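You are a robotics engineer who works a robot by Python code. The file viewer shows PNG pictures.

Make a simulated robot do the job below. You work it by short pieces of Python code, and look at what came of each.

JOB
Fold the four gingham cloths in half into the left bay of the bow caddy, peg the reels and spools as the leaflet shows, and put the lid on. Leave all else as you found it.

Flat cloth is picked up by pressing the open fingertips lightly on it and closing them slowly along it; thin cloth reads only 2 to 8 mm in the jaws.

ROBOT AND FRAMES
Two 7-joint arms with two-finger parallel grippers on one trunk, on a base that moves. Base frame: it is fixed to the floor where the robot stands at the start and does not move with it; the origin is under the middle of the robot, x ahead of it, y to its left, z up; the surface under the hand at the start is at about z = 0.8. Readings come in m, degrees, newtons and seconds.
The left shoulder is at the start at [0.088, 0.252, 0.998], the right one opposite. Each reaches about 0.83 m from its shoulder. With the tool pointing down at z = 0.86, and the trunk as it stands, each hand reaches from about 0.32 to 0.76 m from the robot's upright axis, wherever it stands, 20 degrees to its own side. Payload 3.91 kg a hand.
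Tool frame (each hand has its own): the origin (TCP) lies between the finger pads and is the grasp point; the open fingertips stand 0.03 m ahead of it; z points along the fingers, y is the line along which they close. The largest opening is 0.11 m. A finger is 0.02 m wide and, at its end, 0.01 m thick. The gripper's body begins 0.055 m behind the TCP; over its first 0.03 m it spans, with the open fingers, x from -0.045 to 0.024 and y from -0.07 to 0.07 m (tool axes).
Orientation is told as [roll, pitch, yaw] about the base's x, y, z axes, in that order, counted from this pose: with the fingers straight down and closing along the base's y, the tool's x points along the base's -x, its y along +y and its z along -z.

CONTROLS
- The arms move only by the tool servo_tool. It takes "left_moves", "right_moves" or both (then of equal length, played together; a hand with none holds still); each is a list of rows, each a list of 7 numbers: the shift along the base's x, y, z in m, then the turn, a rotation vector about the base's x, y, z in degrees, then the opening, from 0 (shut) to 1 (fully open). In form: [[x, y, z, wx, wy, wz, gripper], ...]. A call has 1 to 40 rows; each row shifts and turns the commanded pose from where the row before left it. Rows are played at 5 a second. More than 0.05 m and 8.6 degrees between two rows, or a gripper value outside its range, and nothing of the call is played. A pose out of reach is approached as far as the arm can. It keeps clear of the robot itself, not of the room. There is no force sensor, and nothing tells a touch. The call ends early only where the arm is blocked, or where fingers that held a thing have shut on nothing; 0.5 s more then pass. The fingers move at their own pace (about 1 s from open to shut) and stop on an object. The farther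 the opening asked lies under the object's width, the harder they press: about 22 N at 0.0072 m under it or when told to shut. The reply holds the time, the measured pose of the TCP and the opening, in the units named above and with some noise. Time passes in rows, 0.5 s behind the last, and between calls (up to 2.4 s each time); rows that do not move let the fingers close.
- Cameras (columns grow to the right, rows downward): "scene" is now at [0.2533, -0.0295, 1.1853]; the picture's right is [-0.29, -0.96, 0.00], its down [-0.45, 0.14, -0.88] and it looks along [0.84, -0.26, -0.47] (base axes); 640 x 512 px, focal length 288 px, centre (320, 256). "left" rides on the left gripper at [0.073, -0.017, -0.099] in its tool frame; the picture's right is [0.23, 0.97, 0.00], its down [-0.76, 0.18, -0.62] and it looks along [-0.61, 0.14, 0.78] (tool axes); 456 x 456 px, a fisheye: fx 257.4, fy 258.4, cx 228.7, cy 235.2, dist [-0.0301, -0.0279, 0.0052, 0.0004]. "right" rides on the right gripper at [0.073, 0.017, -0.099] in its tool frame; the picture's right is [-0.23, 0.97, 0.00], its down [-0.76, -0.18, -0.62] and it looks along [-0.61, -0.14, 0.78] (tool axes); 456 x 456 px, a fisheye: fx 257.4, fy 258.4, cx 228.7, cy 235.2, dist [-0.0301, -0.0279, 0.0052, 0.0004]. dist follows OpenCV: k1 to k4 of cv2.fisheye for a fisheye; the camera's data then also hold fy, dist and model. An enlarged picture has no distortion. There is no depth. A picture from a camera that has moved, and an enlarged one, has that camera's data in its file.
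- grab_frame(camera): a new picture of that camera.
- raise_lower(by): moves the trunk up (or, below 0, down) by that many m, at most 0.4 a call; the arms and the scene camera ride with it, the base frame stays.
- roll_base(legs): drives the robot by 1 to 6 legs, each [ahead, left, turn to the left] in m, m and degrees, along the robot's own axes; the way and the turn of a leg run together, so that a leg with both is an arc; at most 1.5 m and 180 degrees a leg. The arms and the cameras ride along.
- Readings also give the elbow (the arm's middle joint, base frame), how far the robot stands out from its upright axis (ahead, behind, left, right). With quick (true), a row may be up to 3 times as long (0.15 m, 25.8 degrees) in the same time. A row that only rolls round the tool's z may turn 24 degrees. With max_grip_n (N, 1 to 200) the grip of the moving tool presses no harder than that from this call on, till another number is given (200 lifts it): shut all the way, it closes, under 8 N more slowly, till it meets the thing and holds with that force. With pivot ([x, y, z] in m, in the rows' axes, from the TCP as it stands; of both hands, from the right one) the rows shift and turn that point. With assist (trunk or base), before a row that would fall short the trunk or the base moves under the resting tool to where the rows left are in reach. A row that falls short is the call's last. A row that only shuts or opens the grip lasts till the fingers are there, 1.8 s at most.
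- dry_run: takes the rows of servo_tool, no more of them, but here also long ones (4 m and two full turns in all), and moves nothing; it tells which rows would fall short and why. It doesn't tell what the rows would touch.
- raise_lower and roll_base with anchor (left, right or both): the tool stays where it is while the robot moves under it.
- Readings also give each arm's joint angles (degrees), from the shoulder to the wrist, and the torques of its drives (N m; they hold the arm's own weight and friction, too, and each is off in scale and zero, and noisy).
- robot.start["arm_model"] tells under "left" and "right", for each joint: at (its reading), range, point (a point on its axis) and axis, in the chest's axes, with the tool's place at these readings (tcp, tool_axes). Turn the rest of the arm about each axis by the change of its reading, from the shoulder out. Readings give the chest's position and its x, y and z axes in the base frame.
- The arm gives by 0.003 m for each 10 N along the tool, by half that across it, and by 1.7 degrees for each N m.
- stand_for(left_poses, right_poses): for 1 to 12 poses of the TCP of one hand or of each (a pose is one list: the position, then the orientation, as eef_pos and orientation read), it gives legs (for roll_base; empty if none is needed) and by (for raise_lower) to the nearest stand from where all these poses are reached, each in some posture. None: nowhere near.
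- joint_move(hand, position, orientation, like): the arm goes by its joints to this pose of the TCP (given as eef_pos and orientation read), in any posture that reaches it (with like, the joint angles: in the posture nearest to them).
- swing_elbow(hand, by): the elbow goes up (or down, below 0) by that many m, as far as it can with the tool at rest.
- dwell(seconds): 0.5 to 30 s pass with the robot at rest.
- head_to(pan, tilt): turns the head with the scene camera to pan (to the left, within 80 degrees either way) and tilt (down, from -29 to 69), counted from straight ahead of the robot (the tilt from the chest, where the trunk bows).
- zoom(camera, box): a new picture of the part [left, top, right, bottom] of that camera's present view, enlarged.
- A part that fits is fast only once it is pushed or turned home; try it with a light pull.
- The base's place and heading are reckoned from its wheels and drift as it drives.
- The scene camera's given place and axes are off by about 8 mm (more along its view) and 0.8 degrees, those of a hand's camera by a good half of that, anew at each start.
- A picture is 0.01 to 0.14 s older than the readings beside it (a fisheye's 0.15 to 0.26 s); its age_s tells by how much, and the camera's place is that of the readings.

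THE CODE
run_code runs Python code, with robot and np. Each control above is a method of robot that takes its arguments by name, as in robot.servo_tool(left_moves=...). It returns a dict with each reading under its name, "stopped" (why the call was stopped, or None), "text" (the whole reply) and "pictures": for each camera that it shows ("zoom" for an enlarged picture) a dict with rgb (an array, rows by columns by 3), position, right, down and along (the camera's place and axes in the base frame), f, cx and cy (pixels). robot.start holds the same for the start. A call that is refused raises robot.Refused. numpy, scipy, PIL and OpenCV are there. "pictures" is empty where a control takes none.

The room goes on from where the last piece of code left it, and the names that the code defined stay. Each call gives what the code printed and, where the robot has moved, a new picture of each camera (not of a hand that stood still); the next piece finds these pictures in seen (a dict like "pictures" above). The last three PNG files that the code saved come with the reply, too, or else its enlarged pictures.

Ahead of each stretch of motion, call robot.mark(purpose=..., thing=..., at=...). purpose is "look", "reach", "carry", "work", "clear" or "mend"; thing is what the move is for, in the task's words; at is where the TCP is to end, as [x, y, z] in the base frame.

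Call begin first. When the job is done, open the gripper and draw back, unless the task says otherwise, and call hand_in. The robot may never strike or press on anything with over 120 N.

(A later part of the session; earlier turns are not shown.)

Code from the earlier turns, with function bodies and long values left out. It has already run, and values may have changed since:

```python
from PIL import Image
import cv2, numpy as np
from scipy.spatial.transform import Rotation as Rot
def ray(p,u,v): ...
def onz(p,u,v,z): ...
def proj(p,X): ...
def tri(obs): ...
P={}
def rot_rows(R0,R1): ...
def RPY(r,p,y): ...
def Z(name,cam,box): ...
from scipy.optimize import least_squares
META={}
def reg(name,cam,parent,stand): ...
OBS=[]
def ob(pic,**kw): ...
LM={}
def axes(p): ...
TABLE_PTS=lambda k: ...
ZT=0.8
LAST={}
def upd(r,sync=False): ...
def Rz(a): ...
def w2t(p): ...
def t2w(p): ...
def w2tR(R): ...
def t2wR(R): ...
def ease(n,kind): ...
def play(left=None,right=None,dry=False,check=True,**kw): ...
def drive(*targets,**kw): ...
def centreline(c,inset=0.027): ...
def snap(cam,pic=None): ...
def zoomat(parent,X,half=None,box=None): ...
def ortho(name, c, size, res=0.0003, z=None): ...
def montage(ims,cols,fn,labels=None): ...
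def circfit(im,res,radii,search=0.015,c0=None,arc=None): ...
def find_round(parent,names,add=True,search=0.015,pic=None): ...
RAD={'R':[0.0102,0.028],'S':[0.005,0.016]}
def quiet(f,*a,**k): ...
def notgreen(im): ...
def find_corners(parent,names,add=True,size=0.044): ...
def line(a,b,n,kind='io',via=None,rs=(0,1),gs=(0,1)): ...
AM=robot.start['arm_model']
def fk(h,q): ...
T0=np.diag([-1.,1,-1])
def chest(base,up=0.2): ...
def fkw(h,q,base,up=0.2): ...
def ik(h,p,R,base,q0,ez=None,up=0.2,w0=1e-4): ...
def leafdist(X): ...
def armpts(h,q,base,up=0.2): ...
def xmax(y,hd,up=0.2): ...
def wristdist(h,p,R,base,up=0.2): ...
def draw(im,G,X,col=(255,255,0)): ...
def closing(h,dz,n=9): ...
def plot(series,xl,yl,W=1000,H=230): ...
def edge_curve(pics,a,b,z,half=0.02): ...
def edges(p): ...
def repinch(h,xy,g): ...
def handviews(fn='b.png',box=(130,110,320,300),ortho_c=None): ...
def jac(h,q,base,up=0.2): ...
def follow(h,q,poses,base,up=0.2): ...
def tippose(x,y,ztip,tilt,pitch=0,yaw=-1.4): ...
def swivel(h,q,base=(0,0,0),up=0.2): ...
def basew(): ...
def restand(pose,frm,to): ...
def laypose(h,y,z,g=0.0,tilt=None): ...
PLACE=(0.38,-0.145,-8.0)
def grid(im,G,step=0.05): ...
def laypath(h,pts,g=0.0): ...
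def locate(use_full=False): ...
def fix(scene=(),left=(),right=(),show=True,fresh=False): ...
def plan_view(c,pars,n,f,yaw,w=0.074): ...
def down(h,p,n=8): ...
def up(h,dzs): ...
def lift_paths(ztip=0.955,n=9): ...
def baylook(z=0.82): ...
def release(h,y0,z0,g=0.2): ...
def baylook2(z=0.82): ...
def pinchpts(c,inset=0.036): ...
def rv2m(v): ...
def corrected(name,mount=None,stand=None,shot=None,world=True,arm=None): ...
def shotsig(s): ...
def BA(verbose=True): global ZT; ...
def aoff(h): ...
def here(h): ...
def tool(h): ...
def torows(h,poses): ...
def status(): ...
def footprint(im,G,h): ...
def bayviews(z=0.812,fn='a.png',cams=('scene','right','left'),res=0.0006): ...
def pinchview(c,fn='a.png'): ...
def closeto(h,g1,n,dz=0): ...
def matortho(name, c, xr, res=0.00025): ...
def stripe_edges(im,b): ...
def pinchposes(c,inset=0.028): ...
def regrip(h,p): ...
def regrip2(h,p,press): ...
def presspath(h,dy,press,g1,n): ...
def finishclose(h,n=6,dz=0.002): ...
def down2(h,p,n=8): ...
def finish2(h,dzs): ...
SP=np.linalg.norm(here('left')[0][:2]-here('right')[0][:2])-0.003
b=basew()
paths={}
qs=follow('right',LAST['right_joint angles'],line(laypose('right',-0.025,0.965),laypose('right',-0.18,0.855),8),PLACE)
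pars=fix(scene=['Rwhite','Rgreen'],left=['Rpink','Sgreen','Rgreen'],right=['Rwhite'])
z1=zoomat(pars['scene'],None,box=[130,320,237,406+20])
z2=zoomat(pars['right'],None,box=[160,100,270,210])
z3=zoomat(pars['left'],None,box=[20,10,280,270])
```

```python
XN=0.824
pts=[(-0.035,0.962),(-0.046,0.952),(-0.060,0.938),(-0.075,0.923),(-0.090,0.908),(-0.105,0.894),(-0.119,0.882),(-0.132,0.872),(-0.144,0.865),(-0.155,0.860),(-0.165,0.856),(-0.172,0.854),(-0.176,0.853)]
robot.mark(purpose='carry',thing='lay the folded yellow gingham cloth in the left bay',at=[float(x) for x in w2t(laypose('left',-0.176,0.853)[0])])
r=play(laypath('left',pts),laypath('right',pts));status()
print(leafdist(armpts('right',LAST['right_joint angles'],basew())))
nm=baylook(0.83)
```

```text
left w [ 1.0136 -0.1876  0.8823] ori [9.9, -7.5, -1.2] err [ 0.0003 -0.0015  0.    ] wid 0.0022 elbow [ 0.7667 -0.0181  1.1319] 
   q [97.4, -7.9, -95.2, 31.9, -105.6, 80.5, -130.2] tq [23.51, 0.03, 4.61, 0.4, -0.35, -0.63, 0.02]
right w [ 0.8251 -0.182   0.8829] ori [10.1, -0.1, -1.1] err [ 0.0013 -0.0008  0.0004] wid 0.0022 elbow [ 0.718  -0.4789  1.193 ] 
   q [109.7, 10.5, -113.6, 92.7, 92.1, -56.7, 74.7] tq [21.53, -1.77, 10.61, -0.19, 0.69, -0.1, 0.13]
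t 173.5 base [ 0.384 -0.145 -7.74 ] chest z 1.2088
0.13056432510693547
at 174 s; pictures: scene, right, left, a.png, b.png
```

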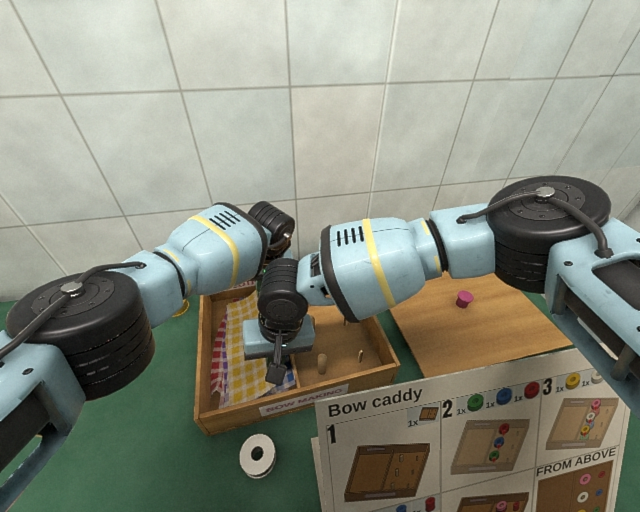

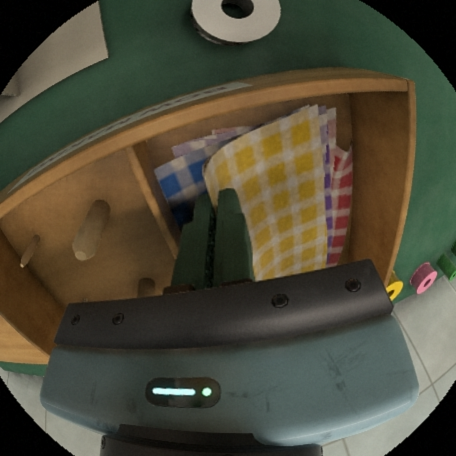

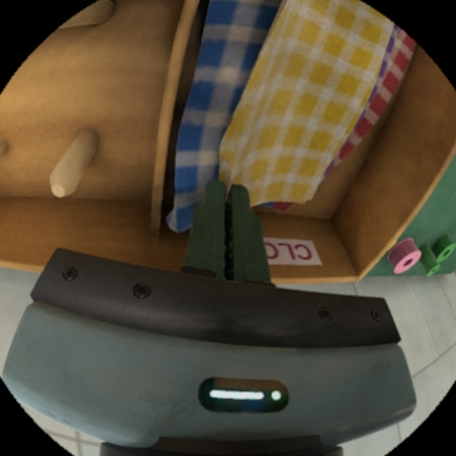

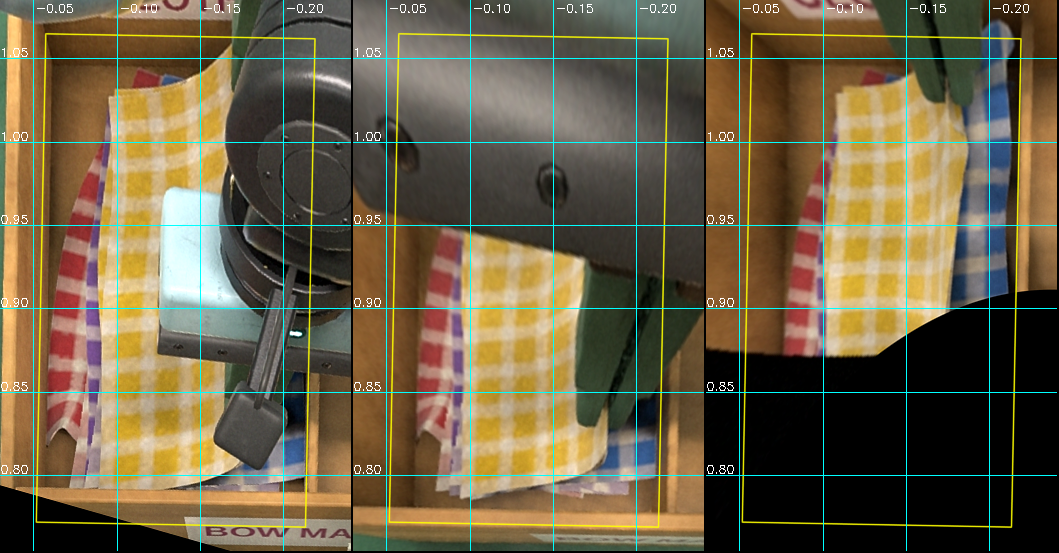

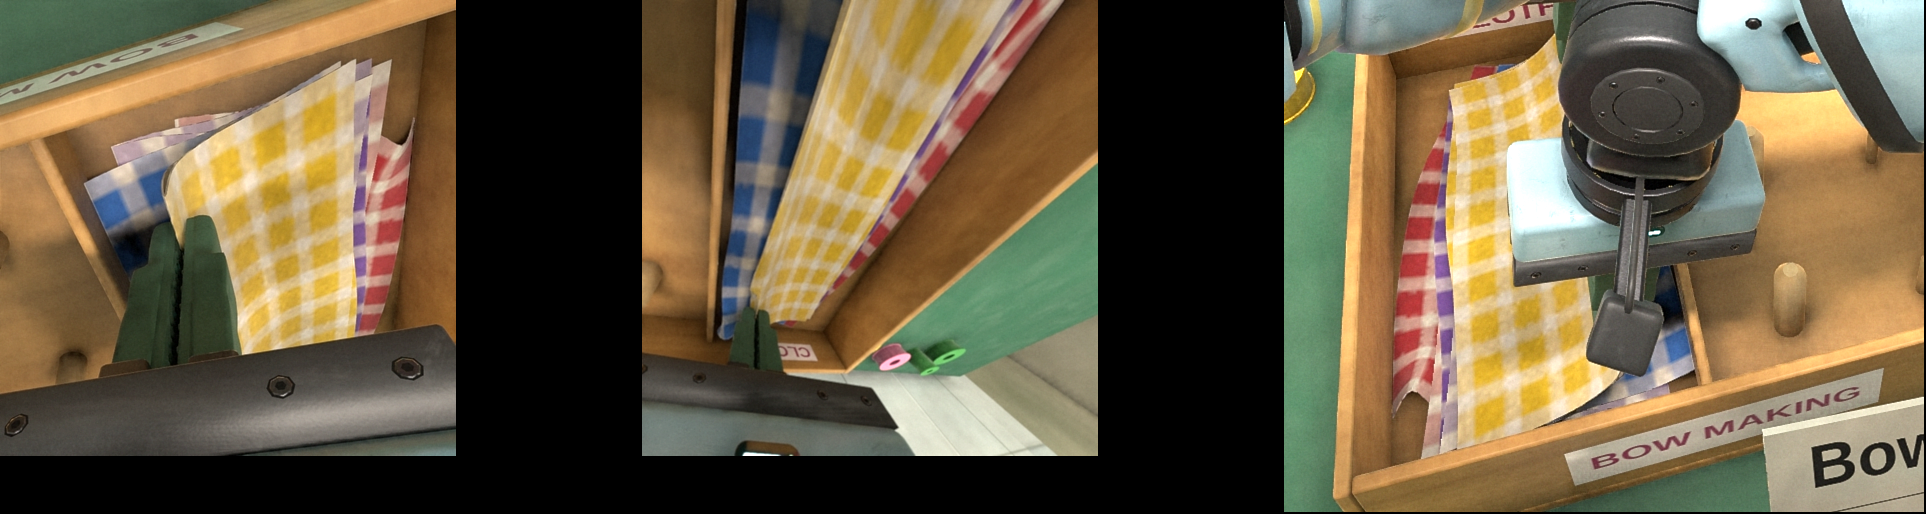

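```python
def handpts(h,p,R,w):
    A=R.as_matrix()@T0;pts=[];rad=[]
    def box(xs,ys,zs,n=(3,5,3)):
        for x in np.linspace(*xs,n[0]):
            for y in np.linspace(*ys,n[1]):
                for z in np.linspace(*zs,n[2]): pts.append([x,y,z]);rad.append(0)
    for s in(-1,1):
        box((-.01,.01),(s*w/2,s*(w/2+.010)),(0.008,0.03),(3,2,4));box((-.011,.011),(s*w/2,s*(w/2+.017)),(-0.055,0.008),(3,2,9))
    nf=len(pts)
    box((-.045,.024),(-.07,.07),(-.105,-.055),(8,15,3))
    sy=-1 if h=='left' else 1
    for c,r_ in(([0,0,-.125],.05),([0,0,-.19],.067),([.085,sy*.02,-.113],.028),([.05,sy*.012,-.125],.012)): pts.append(c);rad.append(r_)
    return np.array(p)+np.array(pts)@A.T,np.array(rad),nf
CY=np.radians(-1.1);CO=np.array([0.7649,-0.0433,0])
def tocad(X): return Rz(-CY).apply(np.atleast_2d(X)-CO)
def boxd(X,lo,hi):
    d=np.maximum(np.array(lo)-X,X-np.array(hi));return np.linalg.norm(np.maximum(d,0),axis=1)+np.minimum(d.max(1),0)
CADB={'Lwall':([0,-.008,.79],[.309,0,.878]),'Rwall':([0,-.36,.79],[.309,-.352,.878]),'Fwall':([0,-.36,.79],[.008,0,.878]),'Bwall':([.301,-.36,.79],[.309,0,.878]),'div':([0,-.176,.79],[.309,-.169,.845]),'floor':([0,-.36,.79],[.309,0,.805]),'pile':([0.02,-.165,.79],[.29,-.04,.858])}
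TL=LM['lfTL'].copy();e_l=(LM['lfBR']-LM['lfBL'])
_u=np.linspace(0,1,60)[:,None,None];_v=np.linspace(0,1,45)[None,:,None]
LEAF=(LM['lfBL']+_u*e_l+_v*(TL-LM['lfBL'])).reshape(-1,3)
from scipy.spatial import cKDTree
LEAFT=cKDTree(LEAF)
def leafdist(X): return LEAFT.query(np.atleast_2d(X))[0].min()
ITEMS={k:LM[k].copy() for k in LM if k[0] in'RS'}
PEGS=['pegF','pegM','pegB','thinF','thinM','thinB']
def cyld(X,c,r,top): 
    a=np.linalg.norm(X[:,:2]-c[:2],axis=1)-r;b=X[:,2]-top;return np.hypot(np.maximum(a,0),np.maximum(b,0))+np.minimum(np.maximum(a,b),0)
def clear(h,p,R,w,skip=(),q=None,base=None):
    X,rad,nf=handpts(h,p,R,w);C=tocad(X);o={k:(boxd(C,*b)-rad).min() for k,b in CADB.items()}
    o['leaf']=(LEAFT.query(X)[0]-rad).min();o['table']=(X[:,2]-rad).min()-ZT
    for k,c in ITEMS.items():
        if k not in skip: o[k]=(cyld(X,c,0.028 if k[0]=='R' else 0.016,c[2])-rad).min()
    for k in PEGS:
        if k not in skip: o[k]=(cyld(X,LM[k],0.009 if k[0]=='p' else 0.004,LM[k][2])-rad).min()
    if q is not None: o['armleaf']=leafdist(armpts(h,q,base)[:24])-0.062
    return o
def worst(o,n=4): return {k:round(float(v),3) for k,v in sorted(o.items(),key=lambda a:a[1])[:n]}
def grasp(c,ztop,yaw,lean,depth=0.015,cd=0.008):
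    # pads meet the axis cd below the top; the tips' centre is depth below the top
    R=Rz(np.radians(yaw))*RPY(0,-lean,0);ax=R.apply([0,0,-1.]);k=np.r_[c[:2],ztop-cd]
    tip=k+ax*(depth-cd)/(-ax[2]);return tip-0.03*ax,R
def ikswv(h,p,R,base,sw=85,q0=None):
    rg=np.array(AM[h]['range']);Rt=R.as_matrix()@T0;q0=np.array(q0 if q0 is not None else LAST[h+'_joint angles'],float)
    def res(q):
        a,B,pts=fkw(h,q,base);return np.r_[a-p,0.2*Rot.from_matrix(B@Rt.T).as_rotvec(),2e-4*(swivel(h,q)[0]-sw)]
    s=least_squares(res,np.clip(q0,rg[:,0]+.1,rg[:,1]-.1),bounds=(rg[:,0],rg[:,1]),x_scale=50);return s.x,np.linalg.norm(s.fun[:6])
def test(name,c,ztop,yaw,lean,w,base,skip,**k):
    p,R=grasp(c,ztop,yaw,lean,**k);q,e=ikswv('left',p,R,base);print(name,'yaw',yaw,'lean',lean,'d',round(wristdist('left',p,R,base),3),'e',round(e,3),np.round(q),worst(clear('left',p,R,w,skip,q,base)))
B=(0.332,-0.14,-26);print(xmax(B[1],B[2]))
test('Rgreen',LM['Rgreen'],0.823,52,18,0.074,B,['Rgreen']);test('Ryellow',LM['Ryellow'],0.823,-5,10,0.074,B,['Ryellow']);test('Rpink',LM['Rpink'],0.823,35,16,0.074,B,['Rpink']);test('Sgreen',LM['Sgreen'],0.846,14,14,0.055,B,['Sgreen','Rgreen','Rpink'],depth=0.022,cd=0.012)
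for yaw in(-30,-45,-60): test('F low',LM['pegF'],0.832,yaw,18,0.066,B,['pegF'])
test('B low',LM['pegB'],0.832,-35,12,0.066,B,['pegB']);test('M low',LM['pegM'],0.832,-40,0,0.066,B,['pegM'])
for k,ln_ in(('thinF',14),('thinM',12),('thinB',18)): test(k,LM[k],0.855,-42,ln_,0.045,B,[k],depth=0.022,cd=0.012)
```

```text
0.3348305520219579
Rgreen yaw 52 lean 18 d 0.624 e 0.0 [  82.   57.  -77.   38. -108.   64. -115.] {'Sgreen': 0.001, 'table': 0.009, 'Rpink': 0.057, 'Ryellow': 0.118}
Ryellow yaw -5 lean 10 d 0.591 e 0.0 [  89.   49.  -87.   57. -100.   64. -148.] {'table': 0.011, 'Lwall': 0.014, 'Bwall': 0.017, 'floor': 0.032}
Rpink yaw 35 lean 16 d 0.62 e 0.0 [  88.   48.  -84.   41. -106.   63. -121.] {'table': 0.009, 'Sgreen': 0.012, 'Ryellow': 0.053, 'Rgreen': 0.056}
Sgreen yaw 14 lean 14 d 0.623 e 0.0 [  87.   56.  -80.   39.  -97.   61. -155.] {'table': 0.026, 'Ryellow': 0.108, 'Lwall': 0.184, 'Bwall': 0.184}
F low yaw -30 lean 18 d 0.452 e 0.0 [  97.   27. -104.  101. -124.   69. -100.] {'div': -0.001, 'Fwall': 0.004, 'pile': 0.008, 'floor': 0.009}
F low yaw -45 lean 18 d 0.45 e 0.0 [  96.   30. -104.  102. -123.   64. -117.] {'Fwall': -0.001, 'div': 0.003, 'floor': 0.009, 'pile': 0.011}
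F low yaw -60 lean 18 d 0.452 e 0.0 [  96.   32. -103.  101. -119.   59. -135.] {'Fwall': -0.003, 'floor': 0.009, 'div': 0.01, 'pile': 0.017}
B low yaw -35 lean 12 d 0.609 e 0.0 [  96.   16.  -97.   48.  -98.   62. -154.] {'div': 0.001, 'floor': 0.01, 'pile': 0.011, 'Bwall': 0.018}
M low yaw -40 lean 0 d 0.576 e 0.0 [  97.   18.  -99.   64.  -95.   74. -147.] {'div': 0.006, 'floor': 0.012, 'pile': 0.017, 'table': 0.021}
thinF yaw -42 lean 14 d 0.515 e 0.0 [  99.   14. -103.   84. -112.   67. -119.] {'Rwall': 0.007, 'Fwall': 0.012, 'floor': 0.026, 'pegF': 0.034}
thinM yaw -42 lean 12 d 0.582 e 0.0 [  98.   11. -100.   61. -102.   65. -142.] {'Rwall': 0.007, 'floor': 0.026, 'table': 0.035, 'pegM': 0.035}
thinB yaw -42 lean 18 d 0.632 e 0.0 [  97.    3.  -98.   31.  -94.   57. -165.] {'Rwall': 0.008, 'Bwall': 0.02, 'floor': 0.025, 'pegB': 0.032}
at 174 s; pictures: none, as the robot has not moved
```

```python
def handpts(h,p,R,w):
    A=R.as_matrix()@T0;pts=[];rad=[]
    def box(xs,ys,zs,n=(3,5,3)):
        for x in np.linspace(*xs,n[0]):
            for y in np.linspace(*ys,n[1]):
                for z in np.linspace(*zs,n[2]): pts.append([x,y,z]);rad.append(0)
    for s in(-1,1):
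        box((-.01,.01),(s*w/2,s*(w/2+.010)),(0.004,0.03),(3,2,6));box((-.0105,.0105),(s*w/2,s*(w/2+.016)),(-0.055,0.004),(3,2,13))
    nf=len(pts)
    box((-.045,.024),(-.07,.07),(-.105,-.055),(8,15,3))
    sy=-1 if h=='left' else 1
    for c,r_ in(([0,0,-.125],.05),([0,0,-.19],.067),([.085,sy*.02,-.113],.028),([.05,sy*.012,-.125],.012)): pts.append(c);rad.append(r_)
    return np.array(p)+np.array(pts)@A.T,np.array(rad),nf
C_=(0.348,-0.02,-26);print(xmax(C_[1],C_[2]))
test('Rgreen',LM['Rgreen'],0.823,60,4,0.072,C_,['Rgreen']);test('F low',LM['pegF'],0.832,-45,4,0.064,C_,['pegF'])
A_=basew()
park=restand((np.array([0.35,-0.31,1.165]),RPY(0,0,0),0.5),(0,0,0),A_);print(park[0])
Lp=release('left',-0.176,0.853);Rp=release('right',-0.176,0.853)
Lp=[(p+[0,0.0004*i,0],R,g) for i,(p,R,g) in enumerate(Lp)];Rp=[(p+[0,0.0004*i,0],R,g) for i,(p,R,g) in enumerate(Rp)]
pre=(np.array([1.035,0.20,0.965]),Rz(np.radians(45))*RPY(0,-4,0),0.072/0.11)
Lp+=line(Lp[-1],pre,16,'io',via=[Lp[-1][0]+[0,0,0.09],[1.02,-0.05,1.0]],rs=(0.1,1),gs=(0.1,0.6))
Rp+=line(Rp[-1],park,16,'io',via=[Rp[-1][0]+[0.01,0,0.22],[0.80,-0.30,1.19]],rs=(0.1,1),gs=(0.1,0.6))
qs=follow('right',LAST['right_joint angles'],Rp,A_)
print([worst(clear('right',p,R,g*0.11,(),q,A_),1) for (p,R,g),q in list(zip(Rp,qs))[7:]],np.round(qs[-1]))
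print(play(Lp,Rp,dry=True))
```

```text
0.3453905520219579
Rgreen yaw 60 lean 4 d 0.623 e 0.0 [  88.   50.  -83.   40.  -95.   72. -104.] {'table': 0.012, 'Sgreen': 0.015, 'Rpink': 0.069, 'Ryellow': 0.145}
F low yaw -45 lean 4 d 0.572 e 0.0 [  98.    3. -102.   65.  -98.   71. -134.] {'div': 0.009, 'Fwall': 0.01, 'floor': 0.011, 'pile': 0.019}
[ 0.6892 -0.4988  1.165 ]
[{'leaf': 0.048}, {'leaf': 0.053}, {'leaf': 0.064}, {'leaf': 0.083}, {'leaf': 0.108}, {'leaf': 0.135}, {'leaf': 0.139}, {'leaf': 0.137}, {'leaf': 0.132}, {'leaf': 0.124}, {'leaf': 0.116}, {'leaf': 0.106}, {'leaf': 0.098}, {'leaf': 0.091}, {'leaf': 0.085}, {'leaf': 0.081}] [ 146.   68. -101.  125.  114. -101.   58.]
every row is in reach
at 174 s; pictures: scene
```

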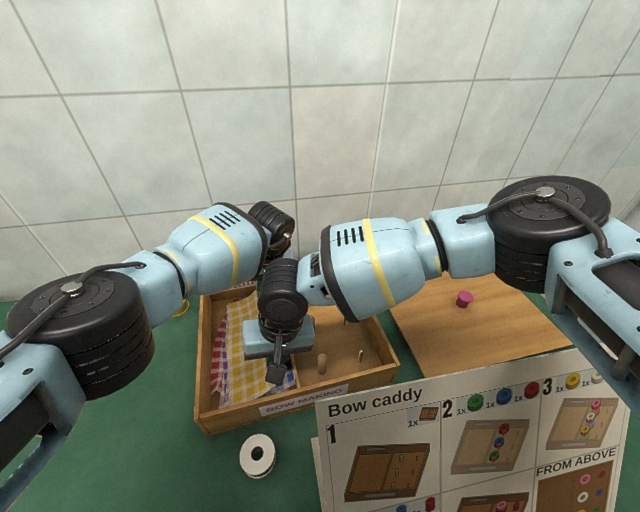

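```python
robot.mark(purpose='clear',thing='let go of the yellow gingham cloth',at=[float(x) for x in w2t(Lp[6][0])])
r=play(Lp[:7],Rp[:7])
robot.mark(purpose='reach',thing='green reel',at=[float(x) for x in w2t([1.099,0.271,0.838])])
r=play(Lp[7:],Rp[7:]);status()
sn=snap('scene');zA=zoomat(sn,None,box=[185,255,405,431]);Image.fromarray(P[zA]['rgb']).save('a.png')
```

```text
left w [1.0358 0.1998 0.9654] ori [0.1, -3.9, 45.3] err [ 0.0008 -0.0002  0.0004] wid 0.071 elbow [0.7354 0.288  1.173 ] 
   q [102.5, 47.3, -86.1, 64.4, -97.4, 85.6, -110.0] tq [18.77, 0.53, 9.54, 1.81, 0.1, -0.31, 0.07]
right w [ 0.689  -0.5001  1.1646] ori [0.3, 0.0, -7.3] err [-0.0001 -0.0013 -0.0004] wid 0.0542 elbow [ 0.4754 -0.7134  1.284 ] 
   q [145.4, 68.7, -100.5, 125.7, 114.3, -100.9, 58.1] tq [12.63, -6.91, 9.29, -4.7, -0.03, -0.1, 0.21]
t 179.5 base [ 0.384 -0.145 -7.74 ] chest z 1.2073
at 179 s; pictures: scene, right, left, a.png
```

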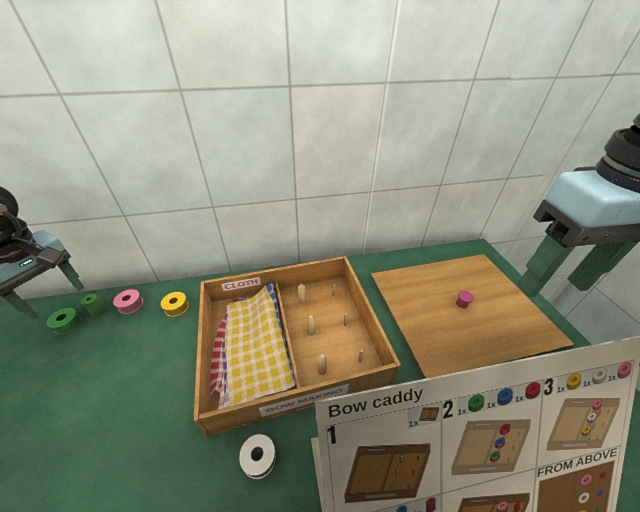

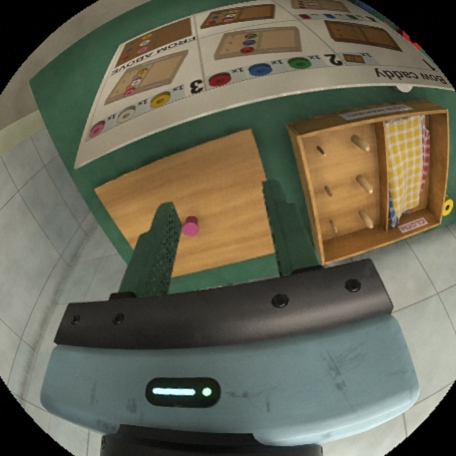

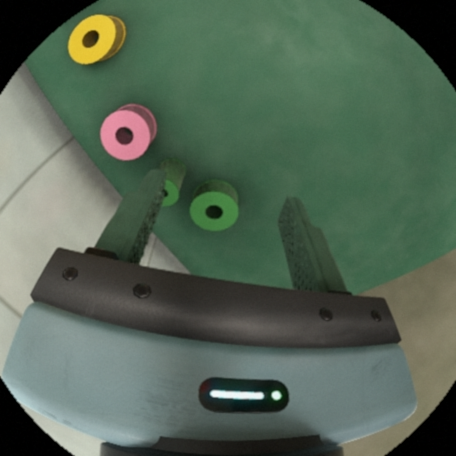

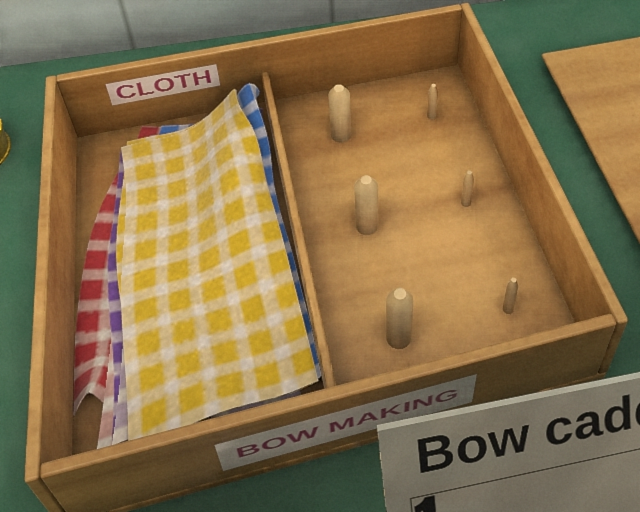

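```python
rn=snap('right');ln=snap('left')
def find_peg(parent,names,add=True,search=0.005,ref=None):
    ims=[];lab=[]
    for nme in names:
        zn=zoomat(parent,LM[nme],half=(40 if META[parent]['cam']=='scene' else 30));res=0.0001
        im,G=ortho(zn,LM[nme],0.03,res);r0=0.0043 if nme[0]=='p' else 0.0019
        f_=cv2.GaussianBlur(im.astype(np.float32).sum(-1),(0,0),2);k=int((r0+0.0012)/res)+1;yy,xx=np.mgrid[-k:k+1,-k:k+1];rr=np.hypot(yy,xx)*res
        a=(rr<r0-0.0002).astype(np.float32);b=((rr>r0+0.0002)&(rr<r0+0.0012)).astype(np.float32)
        s=cv2.filter2D(f_,-1,a/a.sum()-b/b.sum());n0=im.shape[0]//2;Y,X_=np.mgrid[:im.shape[0],:im.shape[1]];s[np.hypot(Y-n0,X_-n0)*res>search]=-1e9
        r,c=np.unravel_index(s.argmax(),s.shape);X=LM[nme]+[(n0-r)*res,(n0-c)*res,0]
        if add: ob(zn,**{nme:proj(corrected(zn),X)[0]})
        im=cv2.convertScaleAbs(im,alpha=200/np.percentile(im,99));cv2.circle(im,(int(c),int(r)),int(r0/res),(0,255,255),1,cv2.LINE_AA);ims.append(im);lab.append(nme+' '+parent)
        print(parent,nme,'off',(X-LM[nme])[:2],round(float(s.max())))
    return ims,lab
I,L=find_peg(sn,PEGS,add=False);a,b=find_peg(rn,PEGS,add=False);montage(I+a,6,'m.png',L+b)
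zL=zoomat(sn,None,box=[360,232,590,416]);zR=zoomat(rn,None,box=[85,110,295,320]);zP=zoomat(rn,None,box=[280,90,456,266])
montage([P[zL]['rgb'],P[zR]['rgb'],P[zP]['rgb']],3,'b.png')
```

```text
342scene pegF off [-0.0004 -0.0002] 113
342scene pegM off [-0.0005  0.    ] 120
342scene pegB off [-0.0003  0.0001] 209
342scene thinF off [-0.0004  0.0008] 145
342scene thinM off [0.0002 0.0002] 140
342scene thinB off [0.     0.0003] 187
344right pegF off [ 0.0007 -0.0013] 133
344right pegM off [ 0.0003 -0.0011] 141
344right pegB off [ 0.0006 -0.0008] 219
344right thinF off [ 0.0008 -0.0005] 146
344right thinM off [ 0.0015 -0.0001] 126
344right thinB off [ 0.0015 -0.0001] 176
at 179 s; pictures: m.png, b.png
```

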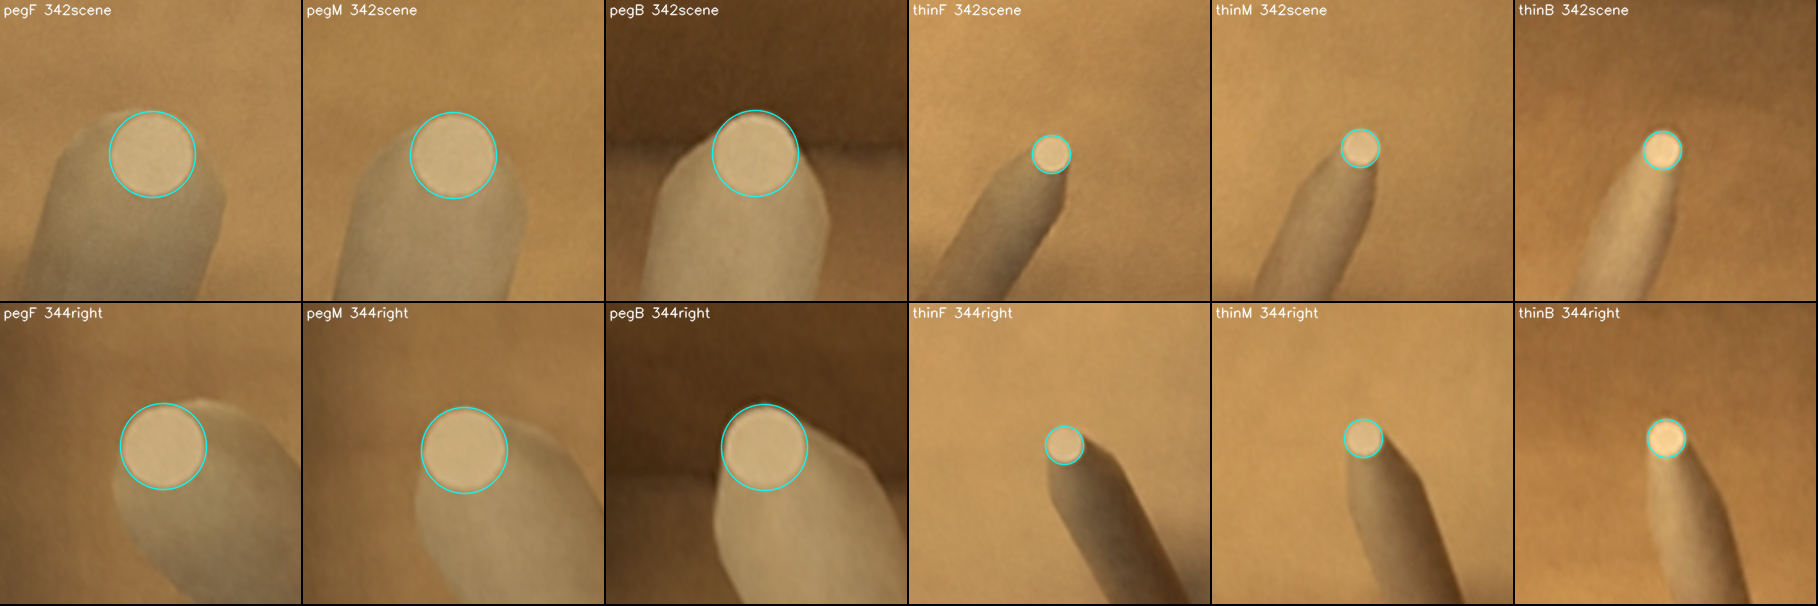

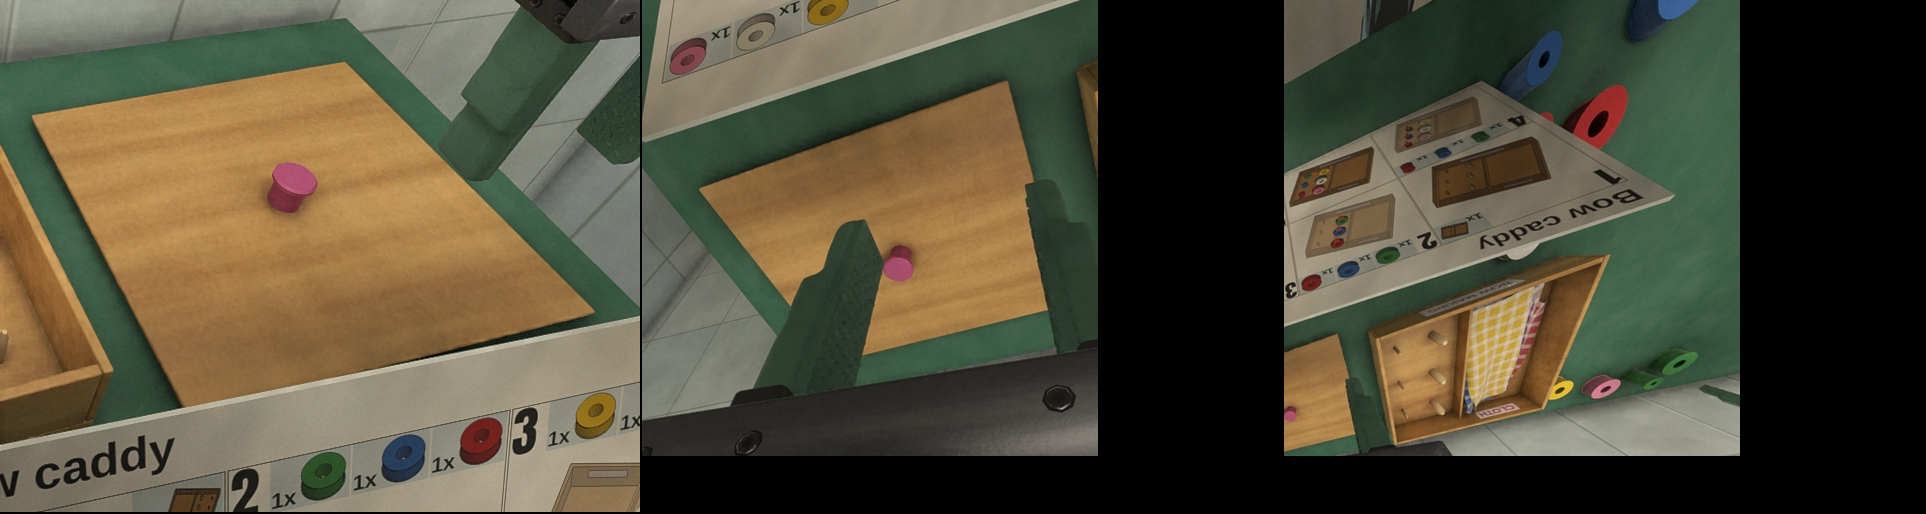

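```python
quiet(find_peg,sn,PEGS);quiet(find_peg,rn,PEGS)
quiet(find_round,sn,['Rwhite','Ryellow','Rpink','Rgreen','Sgreen']);quiet(find_round,ln,['Ryellow','Rpink','Rgreen'])
ob(zL,lidFL=(33,116),lidFR=(345,62),lidNR=(594,312),knob=(294,179));ob(zR,lidNL=(366,82),lidNR=(57,189),knob=(257,267))
ob(zA,cBLt=(46,76),cBRt=(469,3),cFRt=(627,320),cFLt=(25,482))
ob('z3_lid',knob=(136,228))
for k in('lidFL','lidFR','lidNL'): LM[k]=onz(corrected(zL if k!='lidNL' else zR),*[o[2:] for o in OBS if o[1]==k][0],0.81)
z5=zoomat(rn,None,box=[365,180,435,250]);z6=zoomat(sn,None,box=[230,262,310,326]);z7=zoomat(rn,None,box=[275,105,345,175]);z8=zoomat(rn,None,box=[290,215,360,285])
montage([cv2.convertScaleAbs(P[k]['rgb'],alpha=1.3) for k in(z5,z6,z7,z8)],2,'b.png')
BA()
for k in PEGS+['lidNR','knob','cFLt','cBLt','cBRt','cFRt','Rgreen','Ryellow','Rpink','Sgreen','Rwhite']: print(k,LM[k])
```

```text
cost 111.3 ZT 0.7955861004162689
scene [0.0034 0.0023 0.0064] [ 0.2961  0.5228 -0.1926] arm [0. 0. 0.] [0. 0. 0.]
left [ 0.0017  0.001  -0.0003] [0.2809 0.1582 0.0797] arm [-0.0001  0.0037  0.0002] [0.0623 0.1265 0.0933]
right [ 0.0057 -0.003  -0.0061] [-0.1208  0.035   0.1418] arm [ 0.002  -0.0002  0.0011] [-0.0312 -0.1717 -0.0742]
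stands {6: array([ 0.0064, -0.0024, -0.1061]), 7: array([ 0.0101, -0.0003, -0.1603]), 8: array([ 0.0139, -0.0004, -0.3718])}
outliers [('z_caddy1', 'cFLb', array([-3. , -0.4])), ('z_caddy1', 'cBRt', array([3.4, 2.2])), ('z_r_base', 'Rred', array([2.8, 1.5]))]
pegF [ 0.8222 -0.272   0.8648]
pegM [ 0.9162 -0.2737  0.865 ]
pegB [ 1.0099 -0.2754  0.8655]
thinF [ 0.8206 -0.3544  0.8458]
thinM [ 0.9148 -0.3559  0.8453]
thinB [ 1.0087 -0.3575  0.846 ]
lidNR [ 0.7292 -0.8315  0.8031]
knob [ 0.8886 -0.6525  0.8423]
cFLt [ 0.765  -0.0433  0.8787]
cBLt [ 1.075  -0.0491  0.877 ]
cBRt [ 1.0699 -0.4088  0.8758]
cFRt [ 0.8654 -0.5132  0.6225]
Rgreen [1.0997 0.2716 0.8235]
Ryellow [1.0833 0.0292 0.8233]
Rpink [1.1225 0.1403 0.8236]
Sgreen [1.1188 0.2103 0.8467]
Rwhite [ 0.7082 -0.1286  0.8231]
at 179 s; pictures: b.png
```

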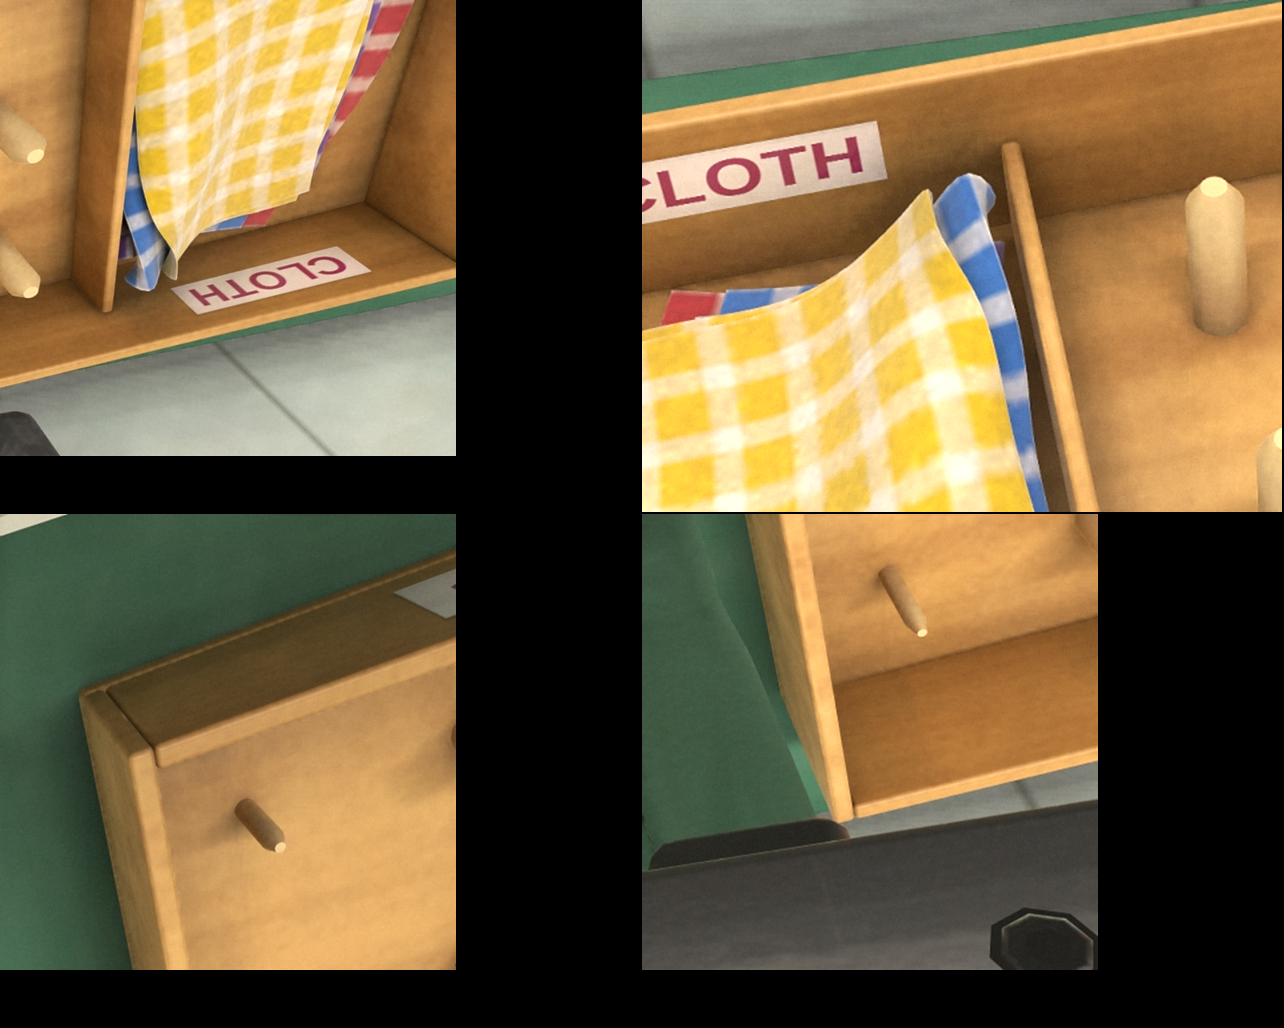

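```python
print('yellow tip',tri([(corrected(z5),176,279),(corrected(z6),285,190)]),'blue tip',tri([(corrected(z5),143,291),(corrected(z6),328,175)]))
ob(z7,cFRt=(132,243));ob(z8,cBRt=(196,309));LM['cFRt']=np.array([0.758,-0.403,0.877]);BA(False);print(LM['cFRt'],LM['cBRt'])
for k in ITEMS: ITEMS[k]=LM[k].copy()
print('lid',[onz(corrected(zL),u,v,0.806) for u,v in((33,116),(345,62),(594,312))],[onz(corrected(zR),u,v,0.806) for u,v in((366,82),(57,189))])
r=drive(C_,anchor='left')
pars=fix(scene=['Rwhite','Ryellow','Rpink'],left=['Rpink','Rgreen','Ryellow']);quiet(find_peg,pars['scene'],['pegM','pegB','thinB']);locate();status()
```

```text
yellow tip (array([ 1.0361, -0.1932,  0.8602]), [0.0001, 0.0001]) blue tip (array([ 1.0448, -0.2068,  0.8541]), [0.0001, 0.0001])
[ 0.7596 -0.4021  0.8763] [ 1.068  -0.4075  0.8773]
lid [array([ 1.0528, -0.4844,  0.806 ]), array([ 1.0378, -0.8436,  0.806 ]), array([ 0.7279, -0.8281,  0.806 ])] [array([ 0.7456, -0.4686,  0.806 ]), array([ 0.7285, -0.829 ,  0.806 ])]
legs [[ -0.071   0.109 -18.218]] took 3.0999999999999943 -> [0.3368, -0.0175, -26.1]
stand 9 [ 0.0134 -0.0024] 0.019763226442325015 cost 0.7 base [  0.35  -0.02 -26.08] {'389left': array([ 0.0007, -0.    , -0.0014])}
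stand 9 [ 0.0134 -0.0022] 0.014239020804090341 cost 0.7 base [  0.35   -0.02  -26.086] {'389left': array([ 0.0007, -0.    , -0.0014])}
left w [1.0372 0.1993 0.9649] ori [0.2, -4.0, 44.8] err [0. 0. 0.] wid 0.071 elbow [0.7803 0.367  1.1758] 
   q [100.5, 63.6, -85.1, 79.4, -97.3, 86.2, -93.2] tq [16.37, 0.74, 10.48, 1.31, 0.1, -0.18, -0.04]
right w [ 0.5273 -0.4513  1.1648] ori [0.2, 0.0, -26.0] err [0. 0. 0.] wid 0.0542 elbow [ 0.2586 -0.5882  1.2839] 
   q [145.4, 68.6, -100.5, 125.7, 114.3, -100.9, 58.2] tq [12.53, -6.62, 9.32, -4.3, -0.04, -0.04, 0.15]
t 182.6 base [  0.35   -0.02  -26.086] chest z 1.2075
at 183 s; pictures: scene, right, left, m.png
```

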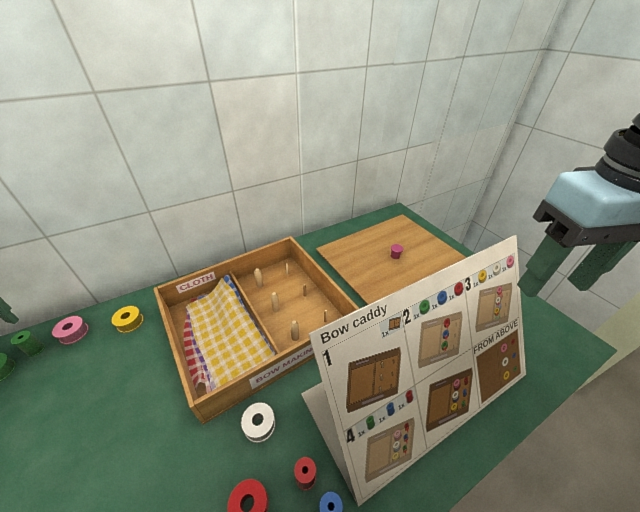

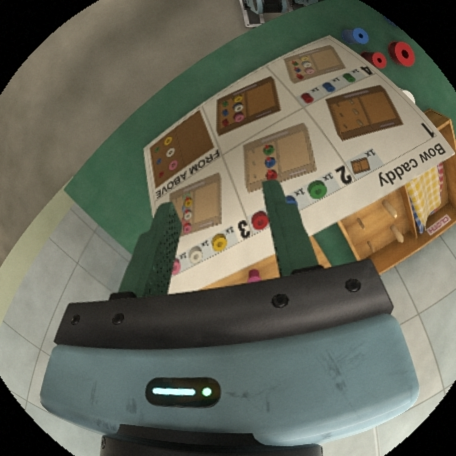

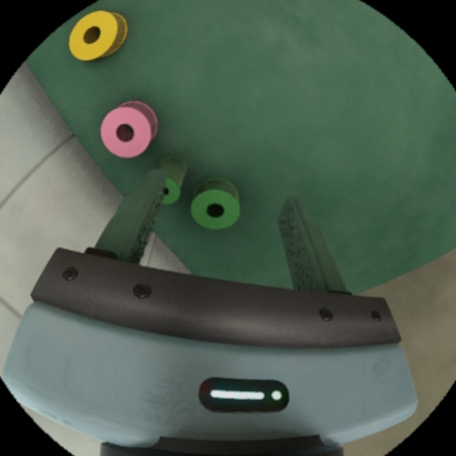

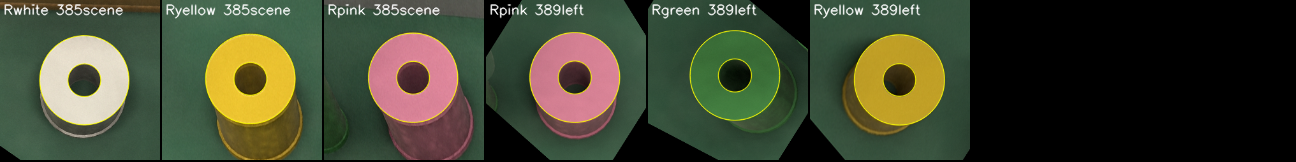

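```python
def pathclear(h,poses,skip=(),n=3):
    qs=follow(h,LAST[h+'_joint angles'],poses,basew());o={}
    for (p,R,g),q in zip(poses,qs):
        for k,v in clear(h,p,R,g*0.11,skip,q,basew()).items(): o[k]=min(o.get(k,9),v)
    return worst(o,n),np.round(qs[-1])
def reach(key,yaw,lean,w,n,via=None,depth=0.017,cd=0.009,hover=0.04,rs=(0,0.9)):
    c=ITEMS[key];p,R=grasp(c,c[2],yaw,lean,depth,cd);g=w/0.11
    path=line(here('left'),(p+[0,0,hover],R,g),n,'io' if n>8 else 'in',via=via or [p+[0,0,hover+0.04]],rs=rs,gs=(0,0.6))+[(p+[0,0,hover*s],R,g) for s in(0.6,0.28,0.08,0)]
    print(pathclear('left',path,[key],4));return path
def grip(w,force=20):
    p,R,g=here('left');r=play([(p,R,max(0,(w-0.012)/0.11))],None,check=False,max_grip_n=force);return r
Lp=reach('Rgreen',60,4,0.072,6)
robot.mark(purpose='reach',thing='green reel',at=[float(x) for x in w2t(Lp[-1][0])])
r=play(Lp);status()
```

```text
({'table': 0.01, 'Sgreen': 0.015, 'Rpink': 0.069, 'Ryellow': 0.144}, array([  89.,   51.,  -86.,   41.,  -94.,   71., -104.]))
left w [1.0993 0.2707 0.8366] ori [-0.1, -3.9, 60.0] err [0.0004 0.0003 0.0001] wid 0.071 elbow [0.8013 0.304  1.118 ] 
   q [88.0, 50.3, -84.1, 40.1, -94.5, 71.6, -103.6] tq [17.74, 3.17, 6.44, 1.02, 0.11, -0.3, -0.02]
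right w [ 0.5282 -0.4517  1.1646] ori [0.2, 0.1, -26.0] err [ 0.0009 -0.0004 -0.0002] wid 0.0542 elbow [ 0.2586 -0.5882  1.2839] 
   q [145.4, 68.6, -100.5, 125.7, 114.3, -100.9, 58.2] tq [12.35, -6.46, 9.58, -4.34, -0.01, -0.06, 0.16]
t 185.0 base [  0.35   -0.02  -26.086] chest z 1.2074
at 185 s; pictures: scene, left
```

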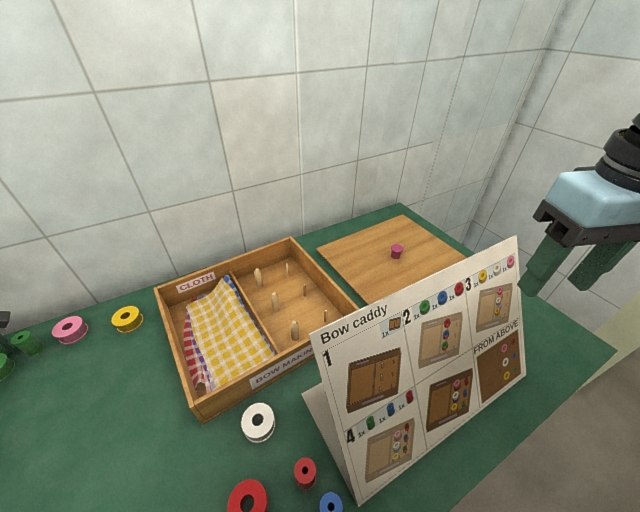

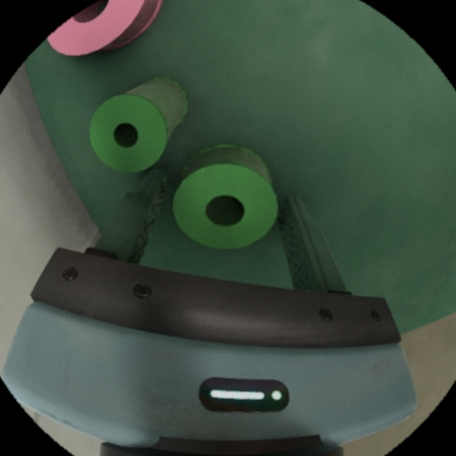

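```python
print(PEGS); print(ITEMS); print(RAD)
status()
```

```text
['pegF', 'pegM', 'pegB', 'thinF', 'thinM', 'thinB']
{'Rblue': array([ 0.5316, -0.0165,  0.8228]), 'Rgreen': array([1.0996, 0.2716, 0.8235]), 'Rpink': array([1.1225, 0.1404, 0.8236]), 'Rred': array([ 0.614 , -0.0677,  0.8226]), 'Rwhite': array([ 0.7082, -0.1286,  0.8232]), 'Ryellow': array([1.0832, 0.0292, 0.8233]), 'Sblue': array([ 0.5398, -0.1642,  0.8456]), 'Sgreen': array([1.1188, 0.2104, 0.8467]), 'Sred': array([ 0.5955, -0.1566,  0.846 ])}
{'R': [0.0102, 0.028], 'S': [0.005, 0.016]}
left w [1.0993 0.2707 0.8366] ori [-0.1, -3.9, 60.0] err [0.0004 0.0003 0.0001] wid 0.071 elbow [0.8013 0.304  1.118 ] 
   q [88.0, 50.3, -84.1, 40.1, -94.5, 71.6, -103.6] tq [17.74, 3.17, 6.44, 1.02, 0.11, -0.3, -0.02]
right w [ 0.5282 -0.4517  1.1646] ori [0.2, 0.1, -26.0] err [ 0.0009 -0.0004 -0.0002] wid 0.0542 elbow [ 0.2586 -0.5882  1.2839] 
   q [145.4, 68.6, -100.5, 125.7, 114.3, -100.9, 58.2] tq [12.35, -6.46, 9.58, -4.34, -0.01, -0.06, 0.16]
t 185.0 base [  0.35   -0.02  -26.086] chest z 1.2074
at 185 s; pictures: none, as the robot has not moved
```

```python
print(CADB)
a=snap('left');b=snap('scene')
from PIL import Image
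Image.fromarray(P[a]['rgb']).resize((912,912)).save('a.png');Image.fromarray(P[b]['rgb']).resize((1280,1024)).save('b.png')
```

```text
{'Lwall': ([0, -0.008, 0.79], [0.309, 0, 0.878]), 'Rwall': ([0, -0.36, 0.79], [0.309, -0.352, 0.878]), 'Fwall': ([0, -0.36, 0.79], [0.008, 0, 0.878]), 'Bwall': ([0.301, -0.36, 0.79], [0.309, 0, 0.878]), 'div': ([0, -0.176, 0.79], [0.309, -0.169, 0.845]), 'floor': ([0, -0.36, 0.79], [0.309, 0, 0.805]), 'pile': ([0.02, -0.165, 0.79], [0.29, -0.04, 0.858])}
at 185 s; pictures: a.png, b.png
```

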